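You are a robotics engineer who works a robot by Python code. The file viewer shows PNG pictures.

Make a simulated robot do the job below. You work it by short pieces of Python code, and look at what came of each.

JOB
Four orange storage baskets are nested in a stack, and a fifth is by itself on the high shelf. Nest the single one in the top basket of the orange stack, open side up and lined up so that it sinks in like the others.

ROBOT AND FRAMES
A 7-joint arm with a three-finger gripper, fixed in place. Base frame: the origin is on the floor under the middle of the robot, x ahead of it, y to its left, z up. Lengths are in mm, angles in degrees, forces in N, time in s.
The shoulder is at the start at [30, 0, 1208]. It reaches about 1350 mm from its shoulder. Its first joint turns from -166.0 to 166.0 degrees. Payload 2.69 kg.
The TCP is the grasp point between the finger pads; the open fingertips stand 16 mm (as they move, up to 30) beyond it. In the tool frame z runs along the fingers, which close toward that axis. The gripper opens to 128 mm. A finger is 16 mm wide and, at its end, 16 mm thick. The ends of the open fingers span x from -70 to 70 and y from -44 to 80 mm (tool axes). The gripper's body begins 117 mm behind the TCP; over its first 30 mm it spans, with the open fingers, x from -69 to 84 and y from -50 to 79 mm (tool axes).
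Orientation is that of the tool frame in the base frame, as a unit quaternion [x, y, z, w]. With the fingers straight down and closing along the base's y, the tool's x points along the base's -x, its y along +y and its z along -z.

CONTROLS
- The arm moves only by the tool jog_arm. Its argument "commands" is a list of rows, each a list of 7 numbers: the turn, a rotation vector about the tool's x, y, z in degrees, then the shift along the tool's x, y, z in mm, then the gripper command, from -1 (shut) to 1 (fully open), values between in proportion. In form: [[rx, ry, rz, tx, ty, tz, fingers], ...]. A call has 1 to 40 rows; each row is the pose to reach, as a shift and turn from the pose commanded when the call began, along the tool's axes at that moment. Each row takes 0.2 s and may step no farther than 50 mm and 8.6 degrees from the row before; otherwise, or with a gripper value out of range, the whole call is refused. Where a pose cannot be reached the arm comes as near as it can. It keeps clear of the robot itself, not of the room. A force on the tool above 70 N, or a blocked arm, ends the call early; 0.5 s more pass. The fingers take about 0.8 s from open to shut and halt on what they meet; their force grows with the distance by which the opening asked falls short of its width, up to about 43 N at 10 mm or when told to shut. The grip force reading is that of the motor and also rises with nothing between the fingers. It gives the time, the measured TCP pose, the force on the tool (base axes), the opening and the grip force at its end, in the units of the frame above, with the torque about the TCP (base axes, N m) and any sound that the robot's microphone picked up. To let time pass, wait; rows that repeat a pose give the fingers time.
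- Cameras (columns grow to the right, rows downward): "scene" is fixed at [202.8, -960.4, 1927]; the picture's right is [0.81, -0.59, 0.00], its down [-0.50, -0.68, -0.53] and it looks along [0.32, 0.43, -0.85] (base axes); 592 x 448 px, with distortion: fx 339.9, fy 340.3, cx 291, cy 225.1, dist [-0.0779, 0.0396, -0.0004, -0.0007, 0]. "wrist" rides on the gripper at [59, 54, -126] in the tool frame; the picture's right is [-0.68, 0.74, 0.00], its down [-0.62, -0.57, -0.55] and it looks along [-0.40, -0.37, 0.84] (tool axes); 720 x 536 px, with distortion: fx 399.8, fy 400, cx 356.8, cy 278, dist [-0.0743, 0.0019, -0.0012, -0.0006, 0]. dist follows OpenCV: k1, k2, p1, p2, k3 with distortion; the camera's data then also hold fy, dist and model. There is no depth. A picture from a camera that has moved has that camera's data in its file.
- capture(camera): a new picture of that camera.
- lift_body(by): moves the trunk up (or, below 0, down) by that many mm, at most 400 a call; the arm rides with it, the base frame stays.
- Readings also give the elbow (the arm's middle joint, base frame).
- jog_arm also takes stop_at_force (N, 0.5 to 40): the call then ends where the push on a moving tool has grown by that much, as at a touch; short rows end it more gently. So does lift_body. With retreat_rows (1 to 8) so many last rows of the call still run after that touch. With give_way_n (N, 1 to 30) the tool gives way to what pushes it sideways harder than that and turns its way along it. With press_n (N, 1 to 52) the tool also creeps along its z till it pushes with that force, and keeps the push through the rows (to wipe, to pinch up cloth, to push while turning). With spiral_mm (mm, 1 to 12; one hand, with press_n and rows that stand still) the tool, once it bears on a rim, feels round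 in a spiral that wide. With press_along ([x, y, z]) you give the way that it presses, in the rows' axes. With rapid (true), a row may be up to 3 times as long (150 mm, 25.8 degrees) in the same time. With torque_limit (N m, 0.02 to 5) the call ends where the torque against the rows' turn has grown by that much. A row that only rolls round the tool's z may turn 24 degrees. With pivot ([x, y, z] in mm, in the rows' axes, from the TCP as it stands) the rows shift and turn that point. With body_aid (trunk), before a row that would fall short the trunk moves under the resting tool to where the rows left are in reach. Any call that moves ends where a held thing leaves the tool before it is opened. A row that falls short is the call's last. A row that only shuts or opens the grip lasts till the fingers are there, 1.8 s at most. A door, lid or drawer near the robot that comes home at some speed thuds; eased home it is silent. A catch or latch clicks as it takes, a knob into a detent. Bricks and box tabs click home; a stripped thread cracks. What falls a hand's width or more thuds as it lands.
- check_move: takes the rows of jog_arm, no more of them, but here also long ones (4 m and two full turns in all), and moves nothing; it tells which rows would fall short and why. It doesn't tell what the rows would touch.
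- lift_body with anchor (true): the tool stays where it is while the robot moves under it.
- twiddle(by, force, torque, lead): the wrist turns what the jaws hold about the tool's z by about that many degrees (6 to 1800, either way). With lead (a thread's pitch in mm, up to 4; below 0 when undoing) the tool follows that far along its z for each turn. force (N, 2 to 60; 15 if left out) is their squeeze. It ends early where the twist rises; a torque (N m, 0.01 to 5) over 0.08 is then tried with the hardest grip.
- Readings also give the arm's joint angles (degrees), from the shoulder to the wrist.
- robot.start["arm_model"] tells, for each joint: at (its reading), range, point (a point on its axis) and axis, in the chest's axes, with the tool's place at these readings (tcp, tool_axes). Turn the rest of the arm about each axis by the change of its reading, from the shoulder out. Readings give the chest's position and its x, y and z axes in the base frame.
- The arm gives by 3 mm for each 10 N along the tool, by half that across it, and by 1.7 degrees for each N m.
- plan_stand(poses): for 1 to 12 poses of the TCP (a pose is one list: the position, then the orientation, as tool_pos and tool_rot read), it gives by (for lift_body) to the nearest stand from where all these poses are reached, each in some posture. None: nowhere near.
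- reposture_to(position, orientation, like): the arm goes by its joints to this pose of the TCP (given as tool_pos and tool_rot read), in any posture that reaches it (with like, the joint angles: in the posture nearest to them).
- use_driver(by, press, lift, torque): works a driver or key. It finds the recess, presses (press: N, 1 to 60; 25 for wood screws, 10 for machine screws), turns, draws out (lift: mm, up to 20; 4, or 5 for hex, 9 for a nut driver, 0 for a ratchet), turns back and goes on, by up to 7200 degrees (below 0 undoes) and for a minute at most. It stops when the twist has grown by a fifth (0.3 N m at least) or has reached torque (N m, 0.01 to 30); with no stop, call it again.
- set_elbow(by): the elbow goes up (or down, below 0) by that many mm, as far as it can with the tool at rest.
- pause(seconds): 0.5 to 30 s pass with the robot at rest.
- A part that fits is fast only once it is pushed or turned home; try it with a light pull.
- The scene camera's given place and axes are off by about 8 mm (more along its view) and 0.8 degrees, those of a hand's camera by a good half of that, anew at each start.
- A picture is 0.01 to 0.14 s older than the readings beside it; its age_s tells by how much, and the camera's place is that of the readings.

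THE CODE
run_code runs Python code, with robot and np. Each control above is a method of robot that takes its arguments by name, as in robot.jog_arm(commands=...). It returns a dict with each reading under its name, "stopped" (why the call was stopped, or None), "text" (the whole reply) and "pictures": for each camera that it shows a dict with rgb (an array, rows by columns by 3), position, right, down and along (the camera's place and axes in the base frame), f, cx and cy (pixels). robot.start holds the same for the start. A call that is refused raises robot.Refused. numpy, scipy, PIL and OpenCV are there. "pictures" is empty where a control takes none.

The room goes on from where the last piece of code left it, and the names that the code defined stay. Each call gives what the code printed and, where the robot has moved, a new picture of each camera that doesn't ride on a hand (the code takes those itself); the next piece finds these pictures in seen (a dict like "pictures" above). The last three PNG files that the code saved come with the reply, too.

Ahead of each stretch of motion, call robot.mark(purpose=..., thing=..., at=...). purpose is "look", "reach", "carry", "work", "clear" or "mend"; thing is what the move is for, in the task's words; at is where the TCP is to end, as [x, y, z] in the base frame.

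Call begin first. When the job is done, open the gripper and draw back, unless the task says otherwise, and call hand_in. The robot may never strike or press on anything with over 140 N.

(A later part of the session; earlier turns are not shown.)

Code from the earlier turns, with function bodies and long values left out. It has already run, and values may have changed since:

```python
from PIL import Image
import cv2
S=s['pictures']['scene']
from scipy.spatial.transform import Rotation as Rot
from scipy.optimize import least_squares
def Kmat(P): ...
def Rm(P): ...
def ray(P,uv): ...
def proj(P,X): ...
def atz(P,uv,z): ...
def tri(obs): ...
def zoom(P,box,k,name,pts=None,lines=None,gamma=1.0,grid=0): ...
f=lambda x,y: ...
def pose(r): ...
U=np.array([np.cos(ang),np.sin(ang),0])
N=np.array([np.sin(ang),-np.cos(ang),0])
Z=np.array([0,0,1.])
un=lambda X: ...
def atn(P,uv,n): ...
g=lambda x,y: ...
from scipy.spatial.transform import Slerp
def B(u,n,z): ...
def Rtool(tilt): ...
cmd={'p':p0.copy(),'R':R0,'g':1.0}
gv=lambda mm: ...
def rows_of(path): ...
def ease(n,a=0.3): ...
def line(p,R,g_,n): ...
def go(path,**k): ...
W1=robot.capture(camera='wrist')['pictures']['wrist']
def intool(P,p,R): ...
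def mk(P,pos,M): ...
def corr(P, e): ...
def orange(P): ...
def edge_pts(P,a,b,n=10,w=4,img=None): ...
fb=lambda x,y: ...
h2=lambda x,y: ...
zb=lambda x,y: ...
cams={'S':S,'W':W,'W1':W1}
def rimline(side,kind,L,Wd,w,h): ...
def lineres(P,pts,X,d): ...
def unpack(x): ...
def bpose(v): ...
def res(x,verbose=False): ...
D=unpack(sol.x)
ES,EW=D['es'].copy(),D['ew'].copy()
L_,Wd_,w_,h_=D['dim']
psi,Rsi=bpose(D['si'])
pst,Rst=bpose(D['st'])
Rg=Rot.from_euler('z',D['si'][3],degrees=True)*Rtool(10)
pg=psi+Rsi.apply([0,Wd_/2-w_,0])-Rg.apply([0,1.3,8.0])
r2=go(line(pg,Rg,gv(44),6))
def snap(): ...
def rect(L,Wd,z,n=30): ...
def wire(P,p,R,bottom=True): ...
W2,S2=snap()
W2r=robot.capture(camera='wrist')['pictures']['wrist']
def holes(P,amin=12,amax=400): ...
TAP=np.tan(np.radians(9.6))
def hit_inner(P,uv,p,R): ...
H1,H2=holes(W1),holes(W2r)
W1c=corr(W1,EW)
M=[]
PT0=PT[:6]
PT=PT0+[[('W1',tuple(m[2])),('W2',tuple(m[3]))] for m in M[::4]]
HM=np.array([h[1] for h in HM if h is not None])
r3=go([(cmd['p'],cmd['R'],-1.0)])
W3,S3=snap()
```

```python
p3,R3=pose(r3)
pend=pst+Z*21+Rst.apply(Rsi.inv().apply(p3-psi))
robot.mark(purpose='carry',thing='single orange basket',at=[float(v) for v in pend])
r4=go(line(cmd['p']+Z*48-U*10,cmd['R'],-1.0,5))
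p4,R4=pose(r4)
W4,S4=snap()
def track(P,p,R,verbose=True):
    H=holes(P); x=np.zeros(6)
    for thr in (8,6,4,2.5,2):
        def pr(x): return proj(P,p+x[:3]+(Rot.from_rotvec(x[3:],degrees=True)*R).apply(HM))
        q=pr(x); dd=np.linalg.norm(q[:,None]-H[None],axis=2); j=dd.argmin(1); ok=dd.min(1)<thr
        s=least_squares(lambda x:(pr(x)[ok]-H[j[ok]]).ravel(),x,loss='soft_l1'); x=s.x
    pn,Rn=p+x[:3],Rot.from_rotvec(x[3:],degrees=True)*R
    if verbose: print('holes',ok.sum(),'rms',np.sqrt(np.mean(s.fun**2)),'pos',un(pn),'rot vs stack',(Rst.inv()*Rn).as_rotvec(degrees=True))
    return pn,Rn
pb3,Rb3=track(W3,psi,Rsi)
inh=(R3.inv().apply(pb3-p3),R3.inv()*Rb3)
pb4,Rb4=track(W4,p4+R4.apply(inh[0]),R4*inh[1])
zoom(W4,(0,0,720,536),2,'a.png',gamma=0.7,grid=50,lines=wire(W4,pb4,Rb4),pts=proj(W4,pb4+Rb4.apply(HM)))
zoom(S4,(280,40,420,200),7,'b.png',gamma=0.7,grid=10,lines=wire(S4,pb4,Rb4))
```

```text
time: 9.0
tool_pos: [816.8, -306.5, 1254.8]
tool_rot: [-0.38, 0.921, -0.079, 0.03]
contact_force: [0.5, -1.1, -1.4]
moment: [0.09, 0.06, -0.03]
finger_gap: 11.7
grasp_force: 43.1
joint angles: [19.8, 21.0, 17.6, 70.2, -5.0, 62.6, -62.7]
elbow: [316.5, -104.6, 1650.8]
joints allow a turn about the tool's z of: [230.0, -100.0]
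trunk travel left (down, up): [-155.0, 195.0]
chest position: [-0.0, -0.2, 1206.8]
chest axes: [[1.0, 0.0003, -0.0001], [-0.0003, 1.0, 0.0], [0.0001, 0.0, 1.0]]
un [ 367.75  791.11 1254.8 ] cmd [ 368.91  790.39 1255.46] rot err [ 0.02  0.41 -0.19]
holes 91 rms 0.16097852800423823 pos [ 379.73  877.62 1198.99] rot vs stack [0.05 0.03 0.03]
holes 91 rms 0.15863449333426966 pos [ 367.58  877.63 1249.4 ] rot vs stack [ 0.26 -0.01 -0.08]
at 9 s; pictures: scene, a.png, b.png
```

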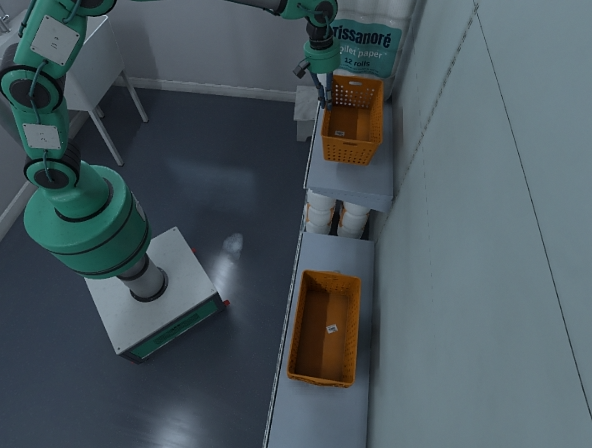

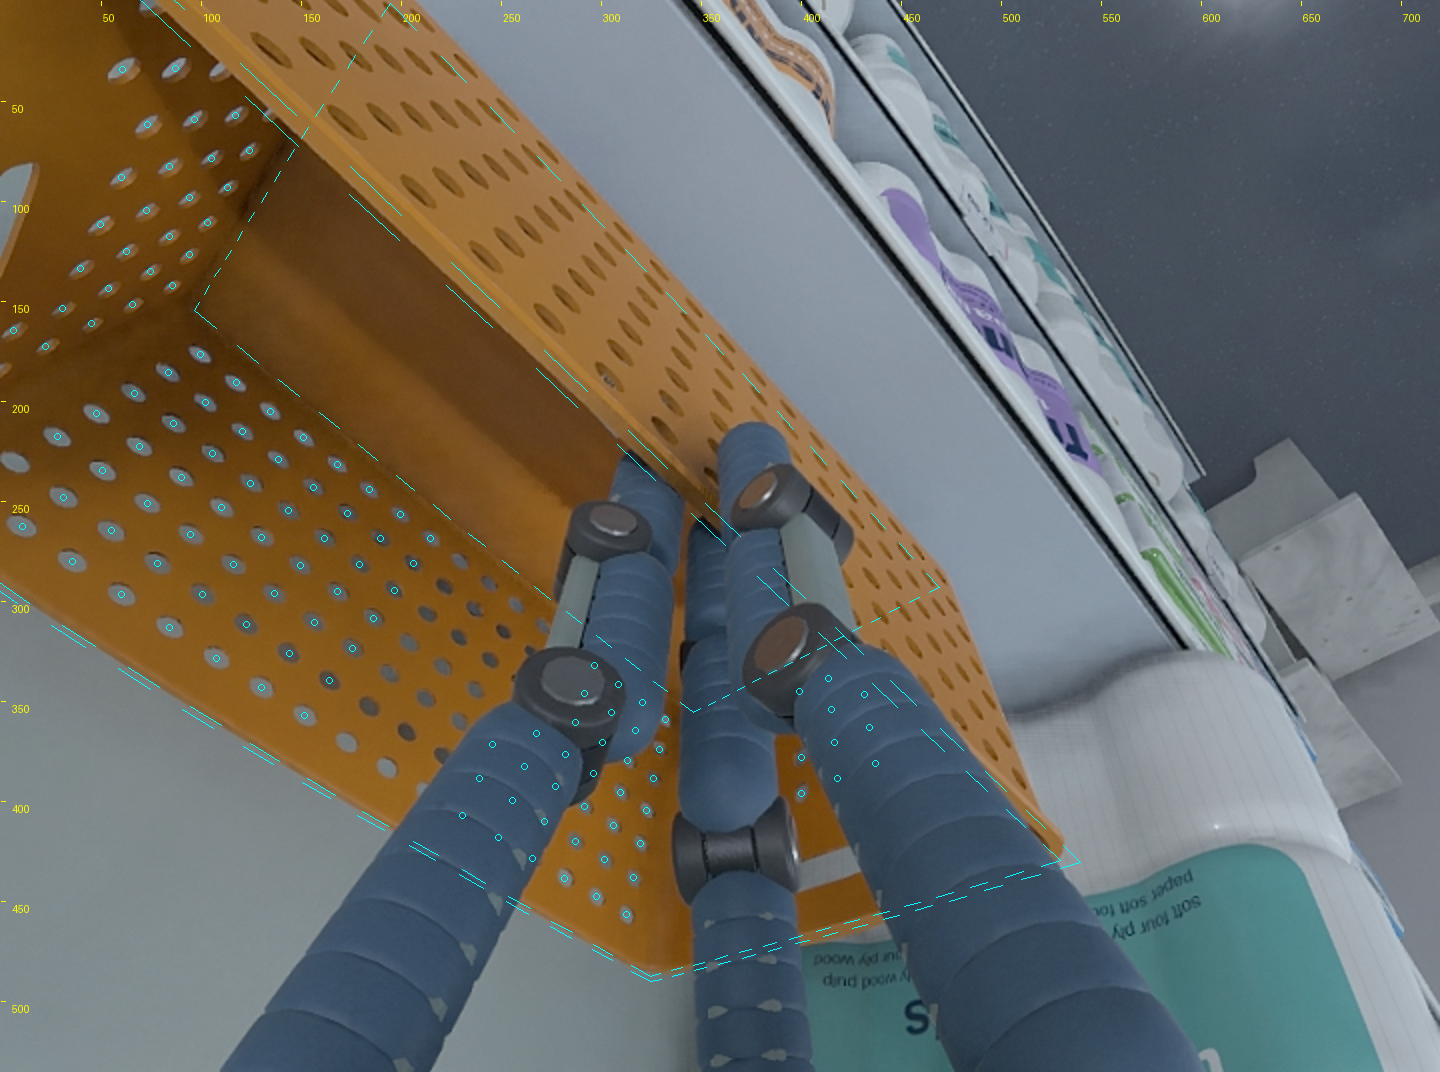

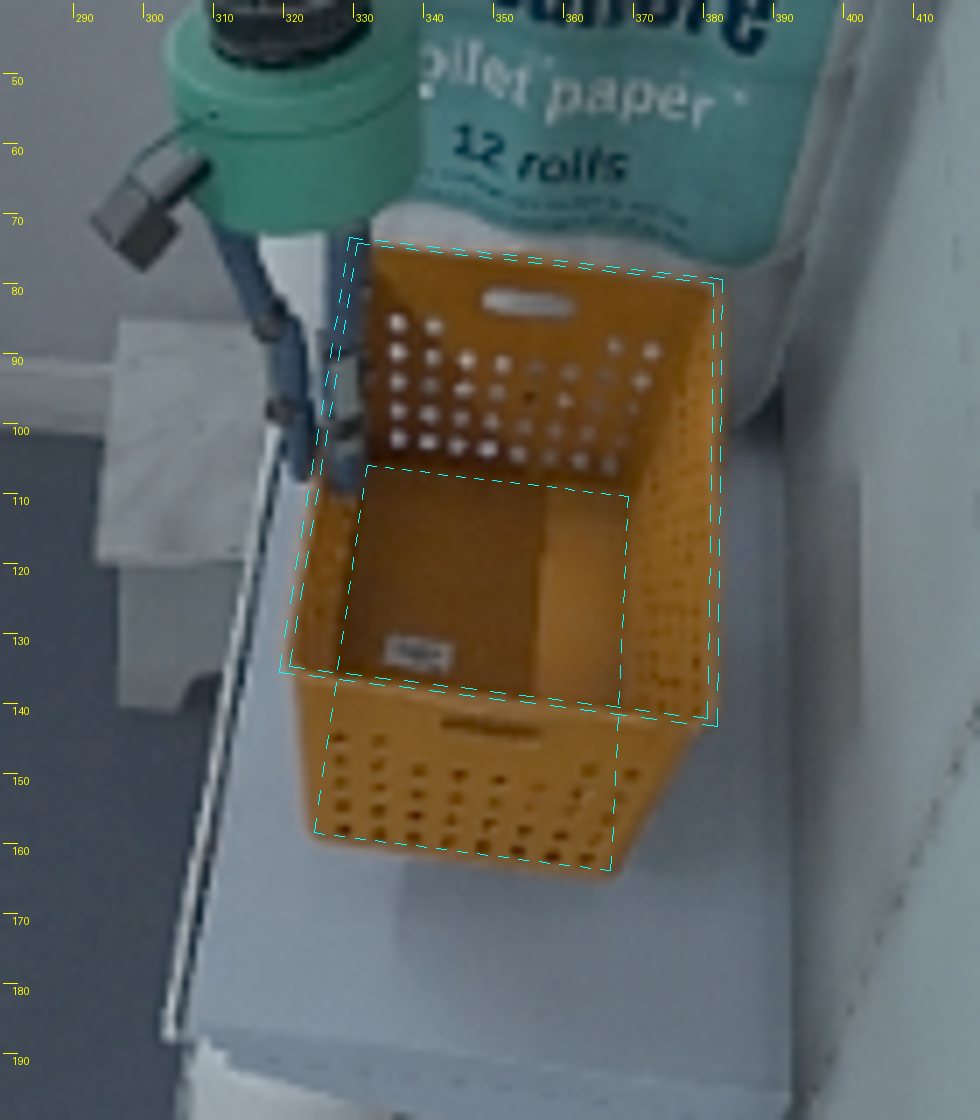

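```python
inh=(R4.inv().apply(pb4-p4),R4.inv()*Rb4)
off=Rst.apply(Rsi.inv().apply(pg-psi))+Z*0.0
Rc=Rst*Rsi.inv()*Rg
ph=pst+Z*140+off
a=cmd['p'].copy(); ua=un(a); uh=un(ph); print(ua,uh)
P1=B(10,uh[1],ua[2]); c1=B(-140,uh[1],ua[2]); c2=B(uh[0],uh[1],uh[2]+80)
t=np.linspace(0,1,200)[:,None]
poly=np.vstack([a+(P1-a)*t,((1-t)**3*P1+3*(1-t)**2*t*c1+3*(1-t)*t**2*c2+t**3*ph)[1:]])
sarc=np.r_[0,np.cumsum(np.linalg.norm(np.diff(poly,axis=0),axis=1))]; sarc/=sarc[-1]
sl=Slerp([0,1],Rot.concatenate([cmd['R'],Rc]))
path=[(np.array([np.interp(s,sarc,poly[:,k]) for k in range(3)]),sl(min(s,1)),-1.0) for s in ease(24,0.28)]
print(np.array([un(q[0]) for q in path])[::2])
ck=robot.check_move(commands=rows_of(path))['text']; print(ck)
assert 'every row' in ck
r5=go(path)
p5,R5=pose(r5); W5,S5=snap()
pb5,Rb5=track(W5,p5+R5.apply(inh[0]),R5*inh[1])
zoom(W5,(0,0,720,536),2,'a.png',gamma=0.7,grid=50,lines=wire(W5,pst,Rst,False))
zoom(S5,(260,225,400,410),7,'b.png',gamma=0.7,grid=10,lines=wire(S5,pb5,Rb5))
```

```text
[ 368.91  790.39 1255.46] [-242.21  794.65 1131.32]
[[ 364.84  790.44 1255.46]
 [ 333.6   790.81 1255.46]
 [ 277.82  791.47 1255.46]
 [ 209.47  792.28 1255.46]
 [ 139.66  793.11 1255.46]
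 [  69.85  793.94 1255.46]
 [   0.05  794.65 1255.4 ]
 [ -69.57  794.65 1250.78]
 [-137.85  794.65 1236.63]
 [-199.42  794.65 1207.62]
 [-235.15  794.65 1165.66]
 [-242.12  794.65 1135.39]]
every row is in reach
time: 14.3
tool_pos: [381.5, -738.1, 1131.8]
tool_rot: [-0.38, 0.921, -0.082, 0.032]
contact_force: [-0.5, -0.2, -0.4]
moment: [0.09, 0.09, -0.02]
finger_gap: 11.7
grasp_force: 42.6
joint angles: [65.6, 19.4, 24.3, 77.8, 4.4, 49.1, -113.1]
elbow: [162.1, -286.1, 1637.1]
joints allow a turn about the tool's z of: [280.0, -50.0]
trunk travel left (down, up): [-155.0, 195.0]
chest position: [-0.0, -0.2, 1206.8]
chest axes: [[1.0, 0.0003, -0.0001], [-0.0003, 1.0, 0.0001], [0.0001, -0.0001, 1.0]]
un [-245.24  793.85 1131.8 ] cmd [-242.21  794.65 1131.32] rot err [-0.2   0.07 -0.06]
holes 91 rms 0.2701358813678487 pos [-242.62  880.66 1124.06] rot vs stack [ 0.74 -0.16 -0.15]
at 14 s; pictures: scene, a.png, b.png
```

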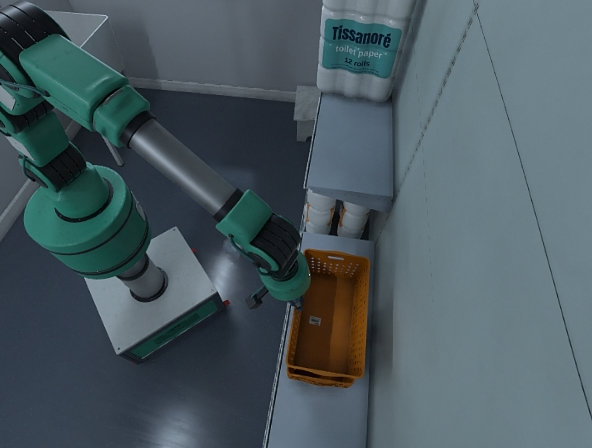

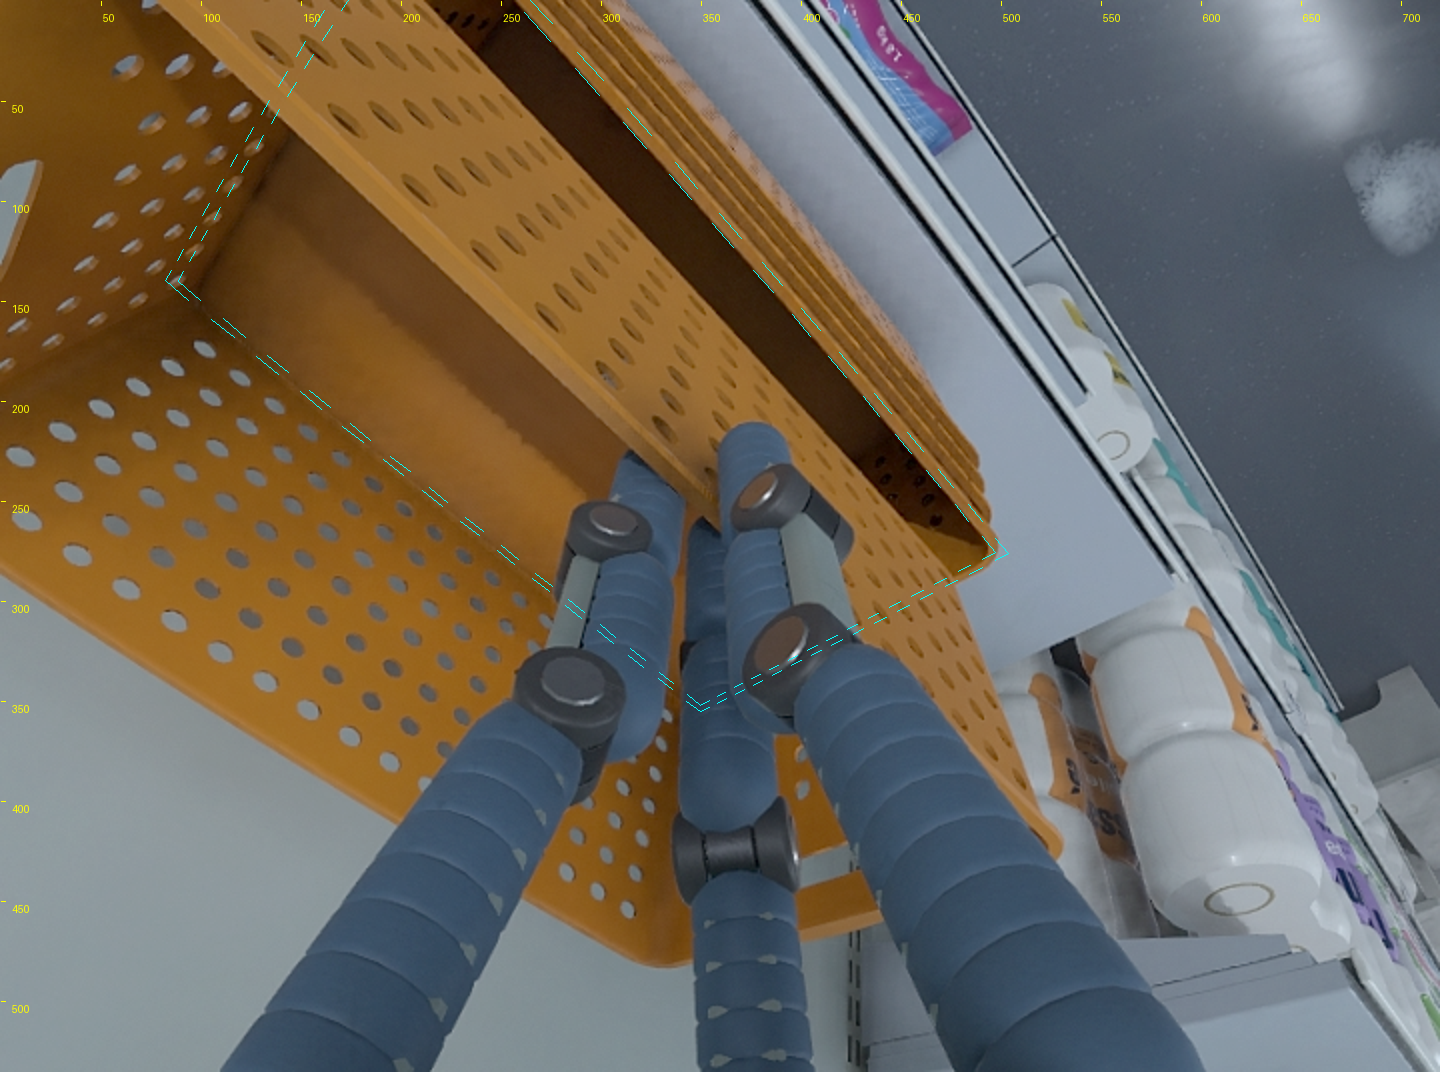

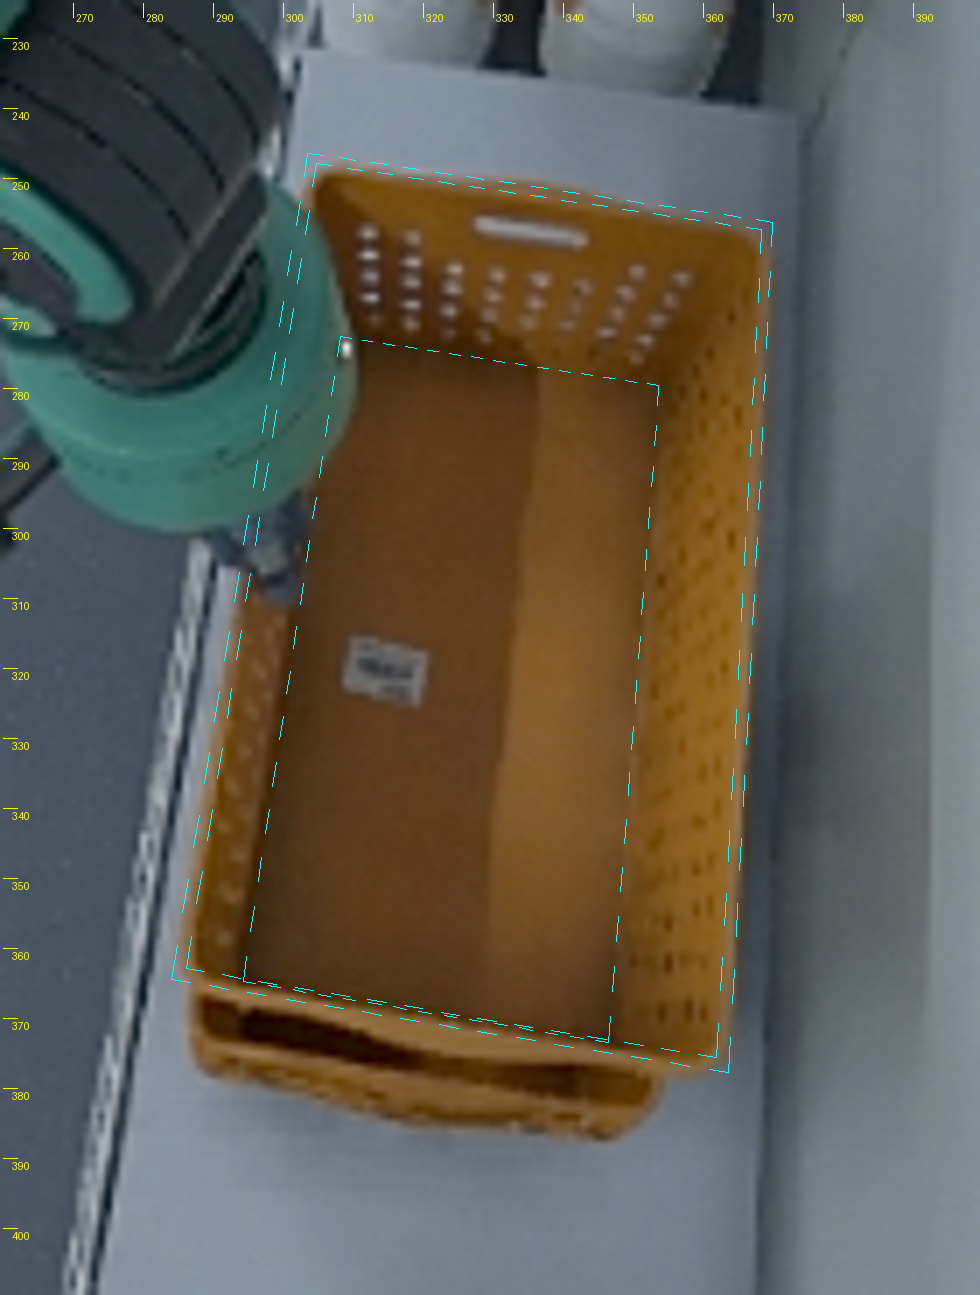

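```python
inh=(R5.inv().apply(pb5-p5),R5.inv()*Rb5)
Rn=Rot.from_rotvec(Rst.apply([-0.8,0.1,0.1]),degrees=True)*cmd['R']
pseat=B(-240.8,795.0,1010.3)
robot.mark(purpose='carry',thing='single orange basket',at=[float(v) for v in pseat])
r6=go(line(pseat+Z*20,Rn,-1.0,8))
p6,R6=pose(r6); W6,S6=snap()
try: pb6,Rb6=track(W6,p6+R6.apply(inh[0]),R6*inh[1])
except Exception as e: print(e)
pb6p,Rb6p=p6+R6.apply(inh[0]),R6*inh[1]; print(un(pb6p))
zoom(W6,(0,0,720,536),2,'a.png',gamma=0.7,grid=50,lines=wire(W6,pst,Rst,False),pts=proj(W6,pb6p+Rb6p.apply(HM)))
zoom(S6,(260,225,400,410),7,'b.png',gamma=0.7,grid=10,lines=wire(S6,pst+Z*41,Rst,False))
```

```text
time: 16.4
tool_pos: [384.8, -738.3, 1031.4]
tool_rot: [-0.381, 0.92, -0.088, 0.034]
contact_force: [0.2, 0.4, -1.4]
moment: [0.12, 0.06, 0.01]
finger_gap: 11.7
grasp_force: 43.2
joint angles: [65.5, 22.7, 28.5, 78.9, 5.3, 39.7, -114.1]
elbow: [173.2, -317.1, 1601.0]
joints allow a turn about the tool's z of: [280.0, -50.0]
trunk travel left (down, up): [-155.0, 195.0]
chest position: [-0.0, -0.4, 1206.8]
chest axes: [[1.0, 0.0003, -0.0001], [-0.0003, 1.0, 0.0003], [0.0001, -0.0003, 1.0]]
un [-243.02  796.3  1031.4 ] cmd [-240.8  795.  1030.3] rot err [-0.13  0.1  -0.01]
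holes 24 rms 0.3566562071810754 pos [-241.99  882.03 1021.66] rot vs stack [-1.13  0.    0.19]
[-240.2   883.2  1024.75]
at 16 s; pictures: scene, a.png, b.png
```

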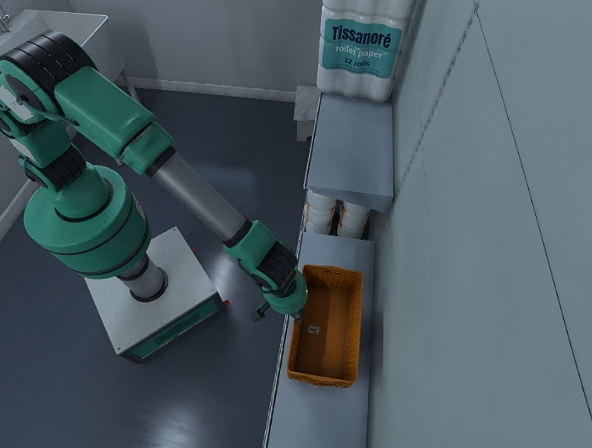

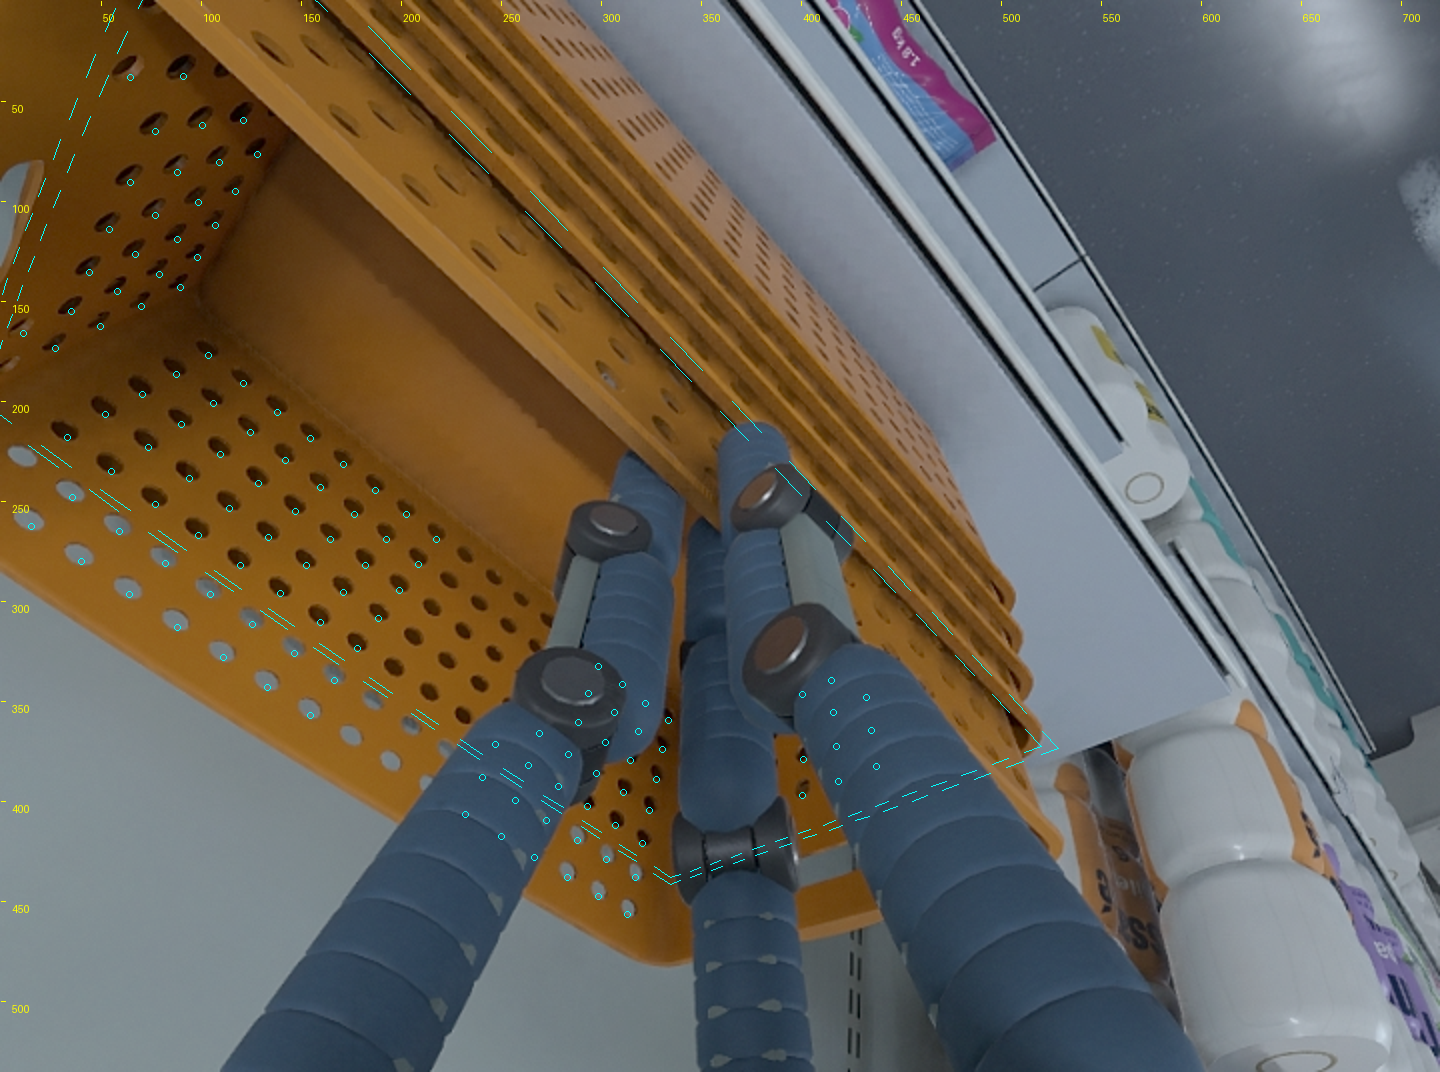

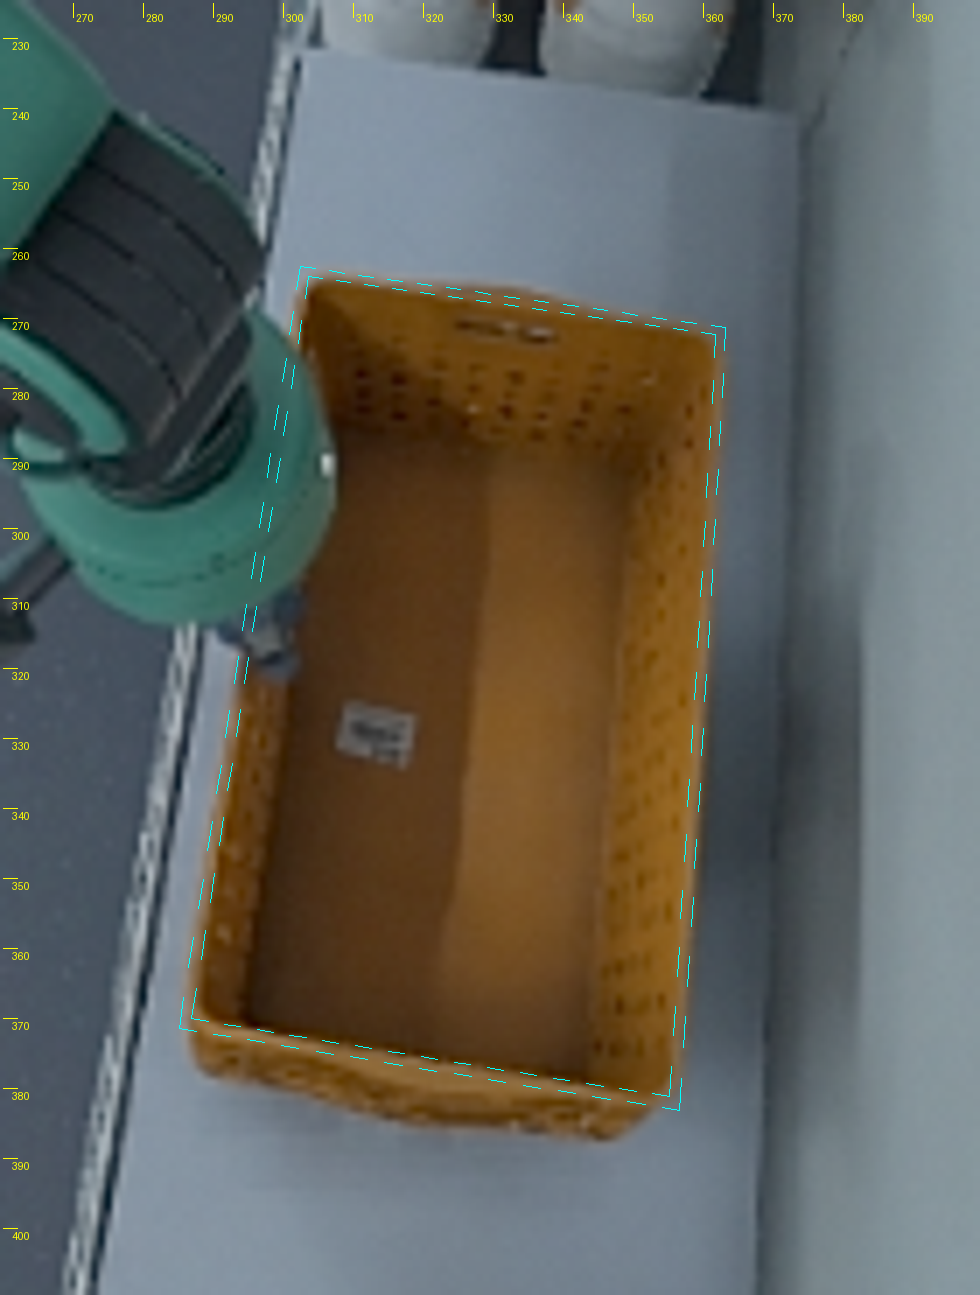

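```python
a=cmd['p'].copy()
path=[(a-Z*d-N*0.5*min(1,d/15),cmd['R'],-1.0) for d in (4,9,13,16,18,20,21.5,23,24.5)]
r7=go(path,stop_at_force=4)
p7,R7=pose(r7); W7,S7=snap()
zoom(W7,(0,0,720,536),2,'a.png',gamma=0.7,grid=50)
zoom(S7,(260,225,400,410),7,'b.png',gamma=0.7,grid=10,lines=wire(S7,pst+Z*21,Rst,False))
ls=[]
for k in range(-3,2): ls+=wire(W7,pst+Z*21*k,Rst,False)[:0]+[proj(W7,pst+Z*21*k+Rst.apply(np.linspace([100,Wd_/2,0],[L_/2,Wd_/2,0],5)))]
zoom(W7,(330,190,560,450),5,'c.png',gamma=0.7,grid=20,lines=ls)
```

```text
time: 18.5
tool_pos: [385.0, -736.4, 1011.6]
tool_rot: [-0.381, 0.92, -0.089, 0.034]
contact_force: [0.4, -0.7, -1.0]
moment: [0.05, 0.05, 0.02]
finger_gap: 11.7
grasp_force: 43.1
joint angles: [65.5, 23.6, 29.2, 78.9, 5.6, 38.1, -114.5]
elbow: [179.5, -324.2, 1589.6]
joints allow a turn about the tool's z of: [280.0, -50.0]
trunk travel left (down, up): [-155.0, 195.0]
chest position: [-0.0, -0.3, 1206.8]
chest axes: [[1.0, 0.0003, -0.0001], [-0.0003, 1.0, 0.0002], [0.0001, -0.0002, 1.0]]
stopped in row 8: the force on the tool changed by as much as was asked; the commanded pose now lies on the row's line, as far along as the tool got
un [-241.55  795.09 1011.6 ] cmd [-241.55  795.09 1011.6 ] rot err [0. 0. 0.]
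at 19 s; pictures: scene, a.png, b.png, c.png
```

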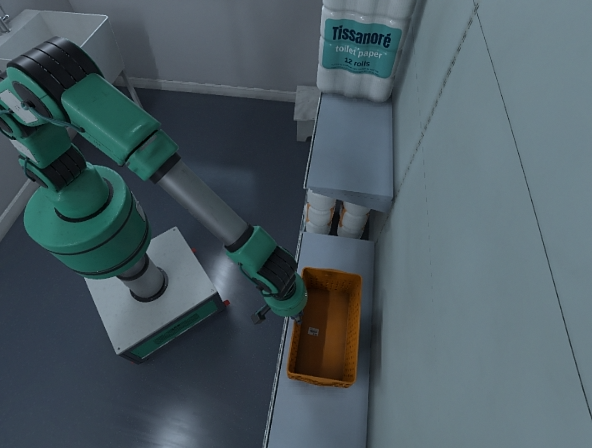

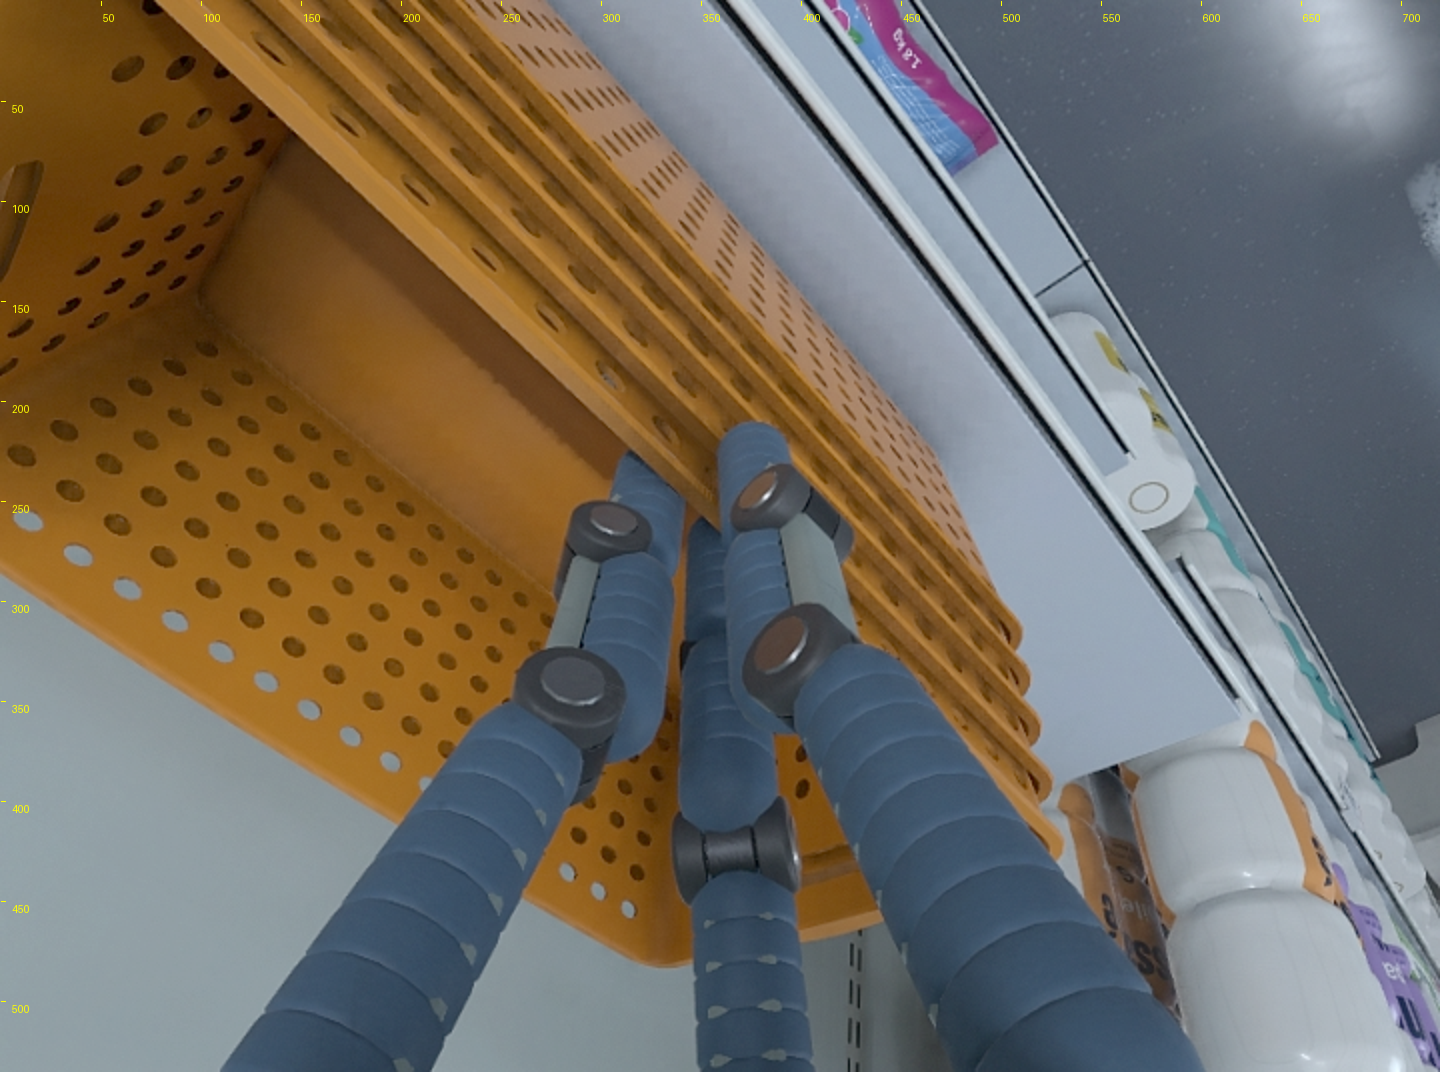

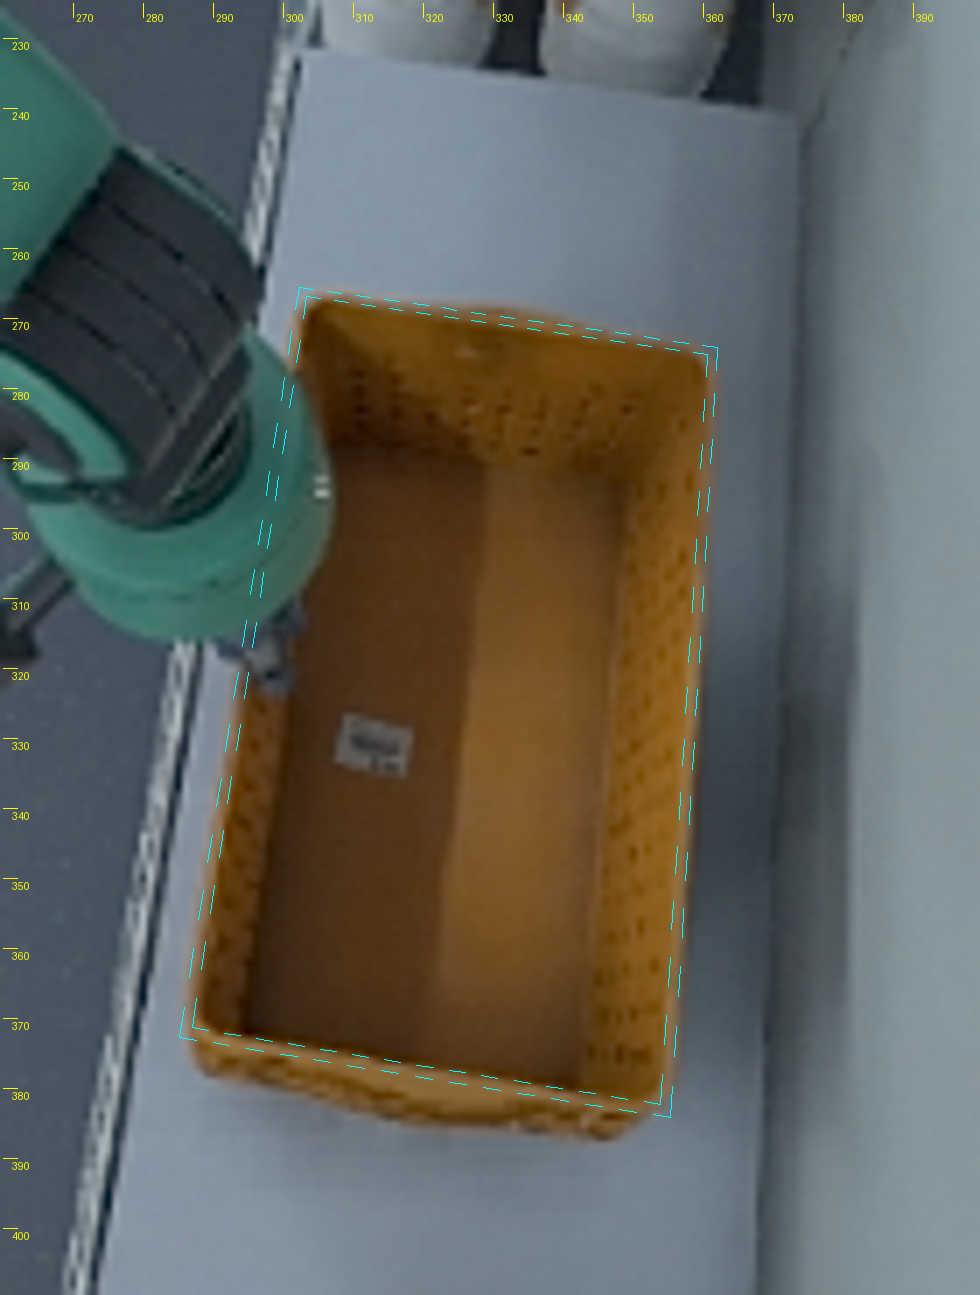

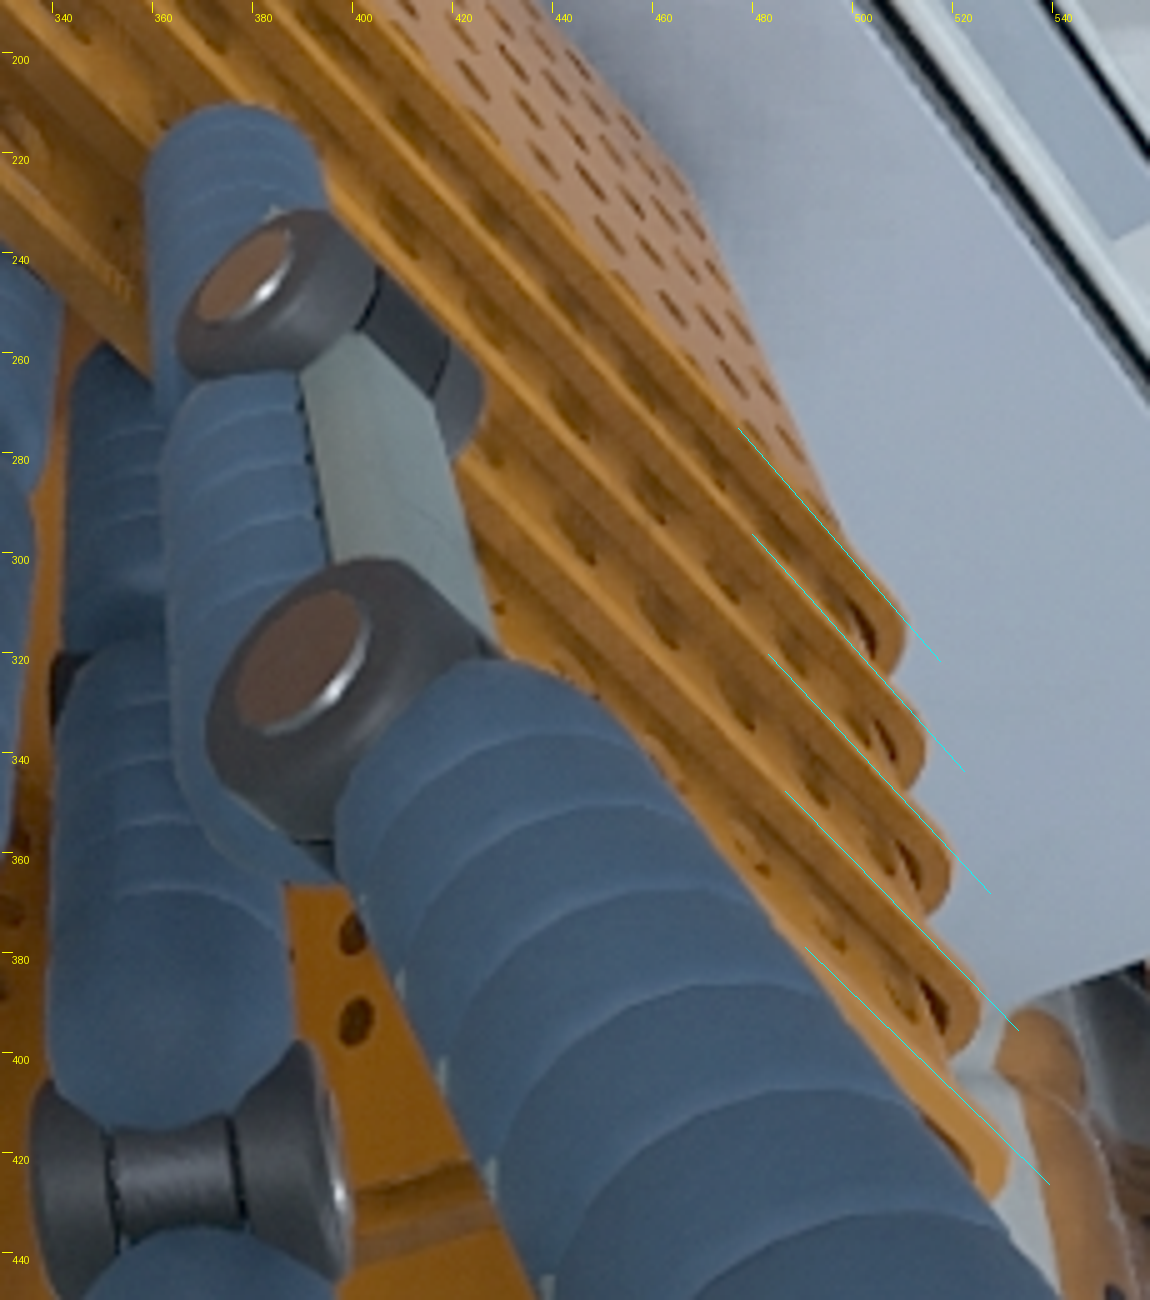

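```python
a=cmd['p'].copy(); tz=cmd['R'].apply([0,0,1]); e=B(-241.5,700,1180)
robot.mark(purpose='clear',thing='single orange basket, now nested in the stack',at=[float(v) for v in e])
c1=a-tz*110
path=[(a,cmd['R'],gv(44))]
for s in ease(9,0.35):
    path.append(((1-s)**2*a+2*s*(1-s)*c1+s*s*e,cmd['R'],min(1.0,gv(44+84*s))))
r8=go(path)
W8,S8=snap()
ls=[proj(W8,pst+Z*21*k+Rst.apply(np.linspace([x0_,Wd_/2,0],[x0_+25,Wd_/2,0],3))) for k in range(-3,2) for x0_ in (-140,-12,115)]
zoom(W8,(0,0,720,536),2,'a.png',gamma=0.7,lines=ls+wire(W8,pst+Z*21,Rst,False))
zoom(S8,(260,225,400,410),7,'b.png',gamma=0.7,grid=10,lines=wire(S8,pst+Z*21,Rst,False))
Image.fromarray(np.hstack([S['rgb'][:,250:450],S8['rgb'][:,250:450]])).resize((1000,1120),Image.BICUBIC).save('c.png')
```

```text
time: 21.6
tool_pos: [316.7, -668.4, 1180.4]
tool_rot: [-0.379, 0.921, -0.088, 0.032]
contact_force: [0.5, 0.6, 0.1]
moment: [0.01, 0.01, -0.02]
finger_gap: 128.3
grasp_force: 0.0
joint angles: [68.2, 7.1, 26.2, 88.7, 5.2, 48.0, -116.2]
elbow: [112.0, -208.1, 1687.8]
joints allow a turn about the tool's z of: [280.0, -50.0]
trunk travel left (down, up): [-155.0, 195.0]
chest position: [-0.0, -0.4, 1206.8]
chest axes: [[1.0, 0.0003, -0.0001], [-0.0003, 1.0, 0.0002], [0.0001, -0.0002, 1.0]]
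un [-242.6   698.71 1180.4 ] cmd [-241.5  700.  1180. ] rot err [ 0.04  0.24 -0.27]
at 22 s; pictures: scene, a.png, b.png, c.png
```

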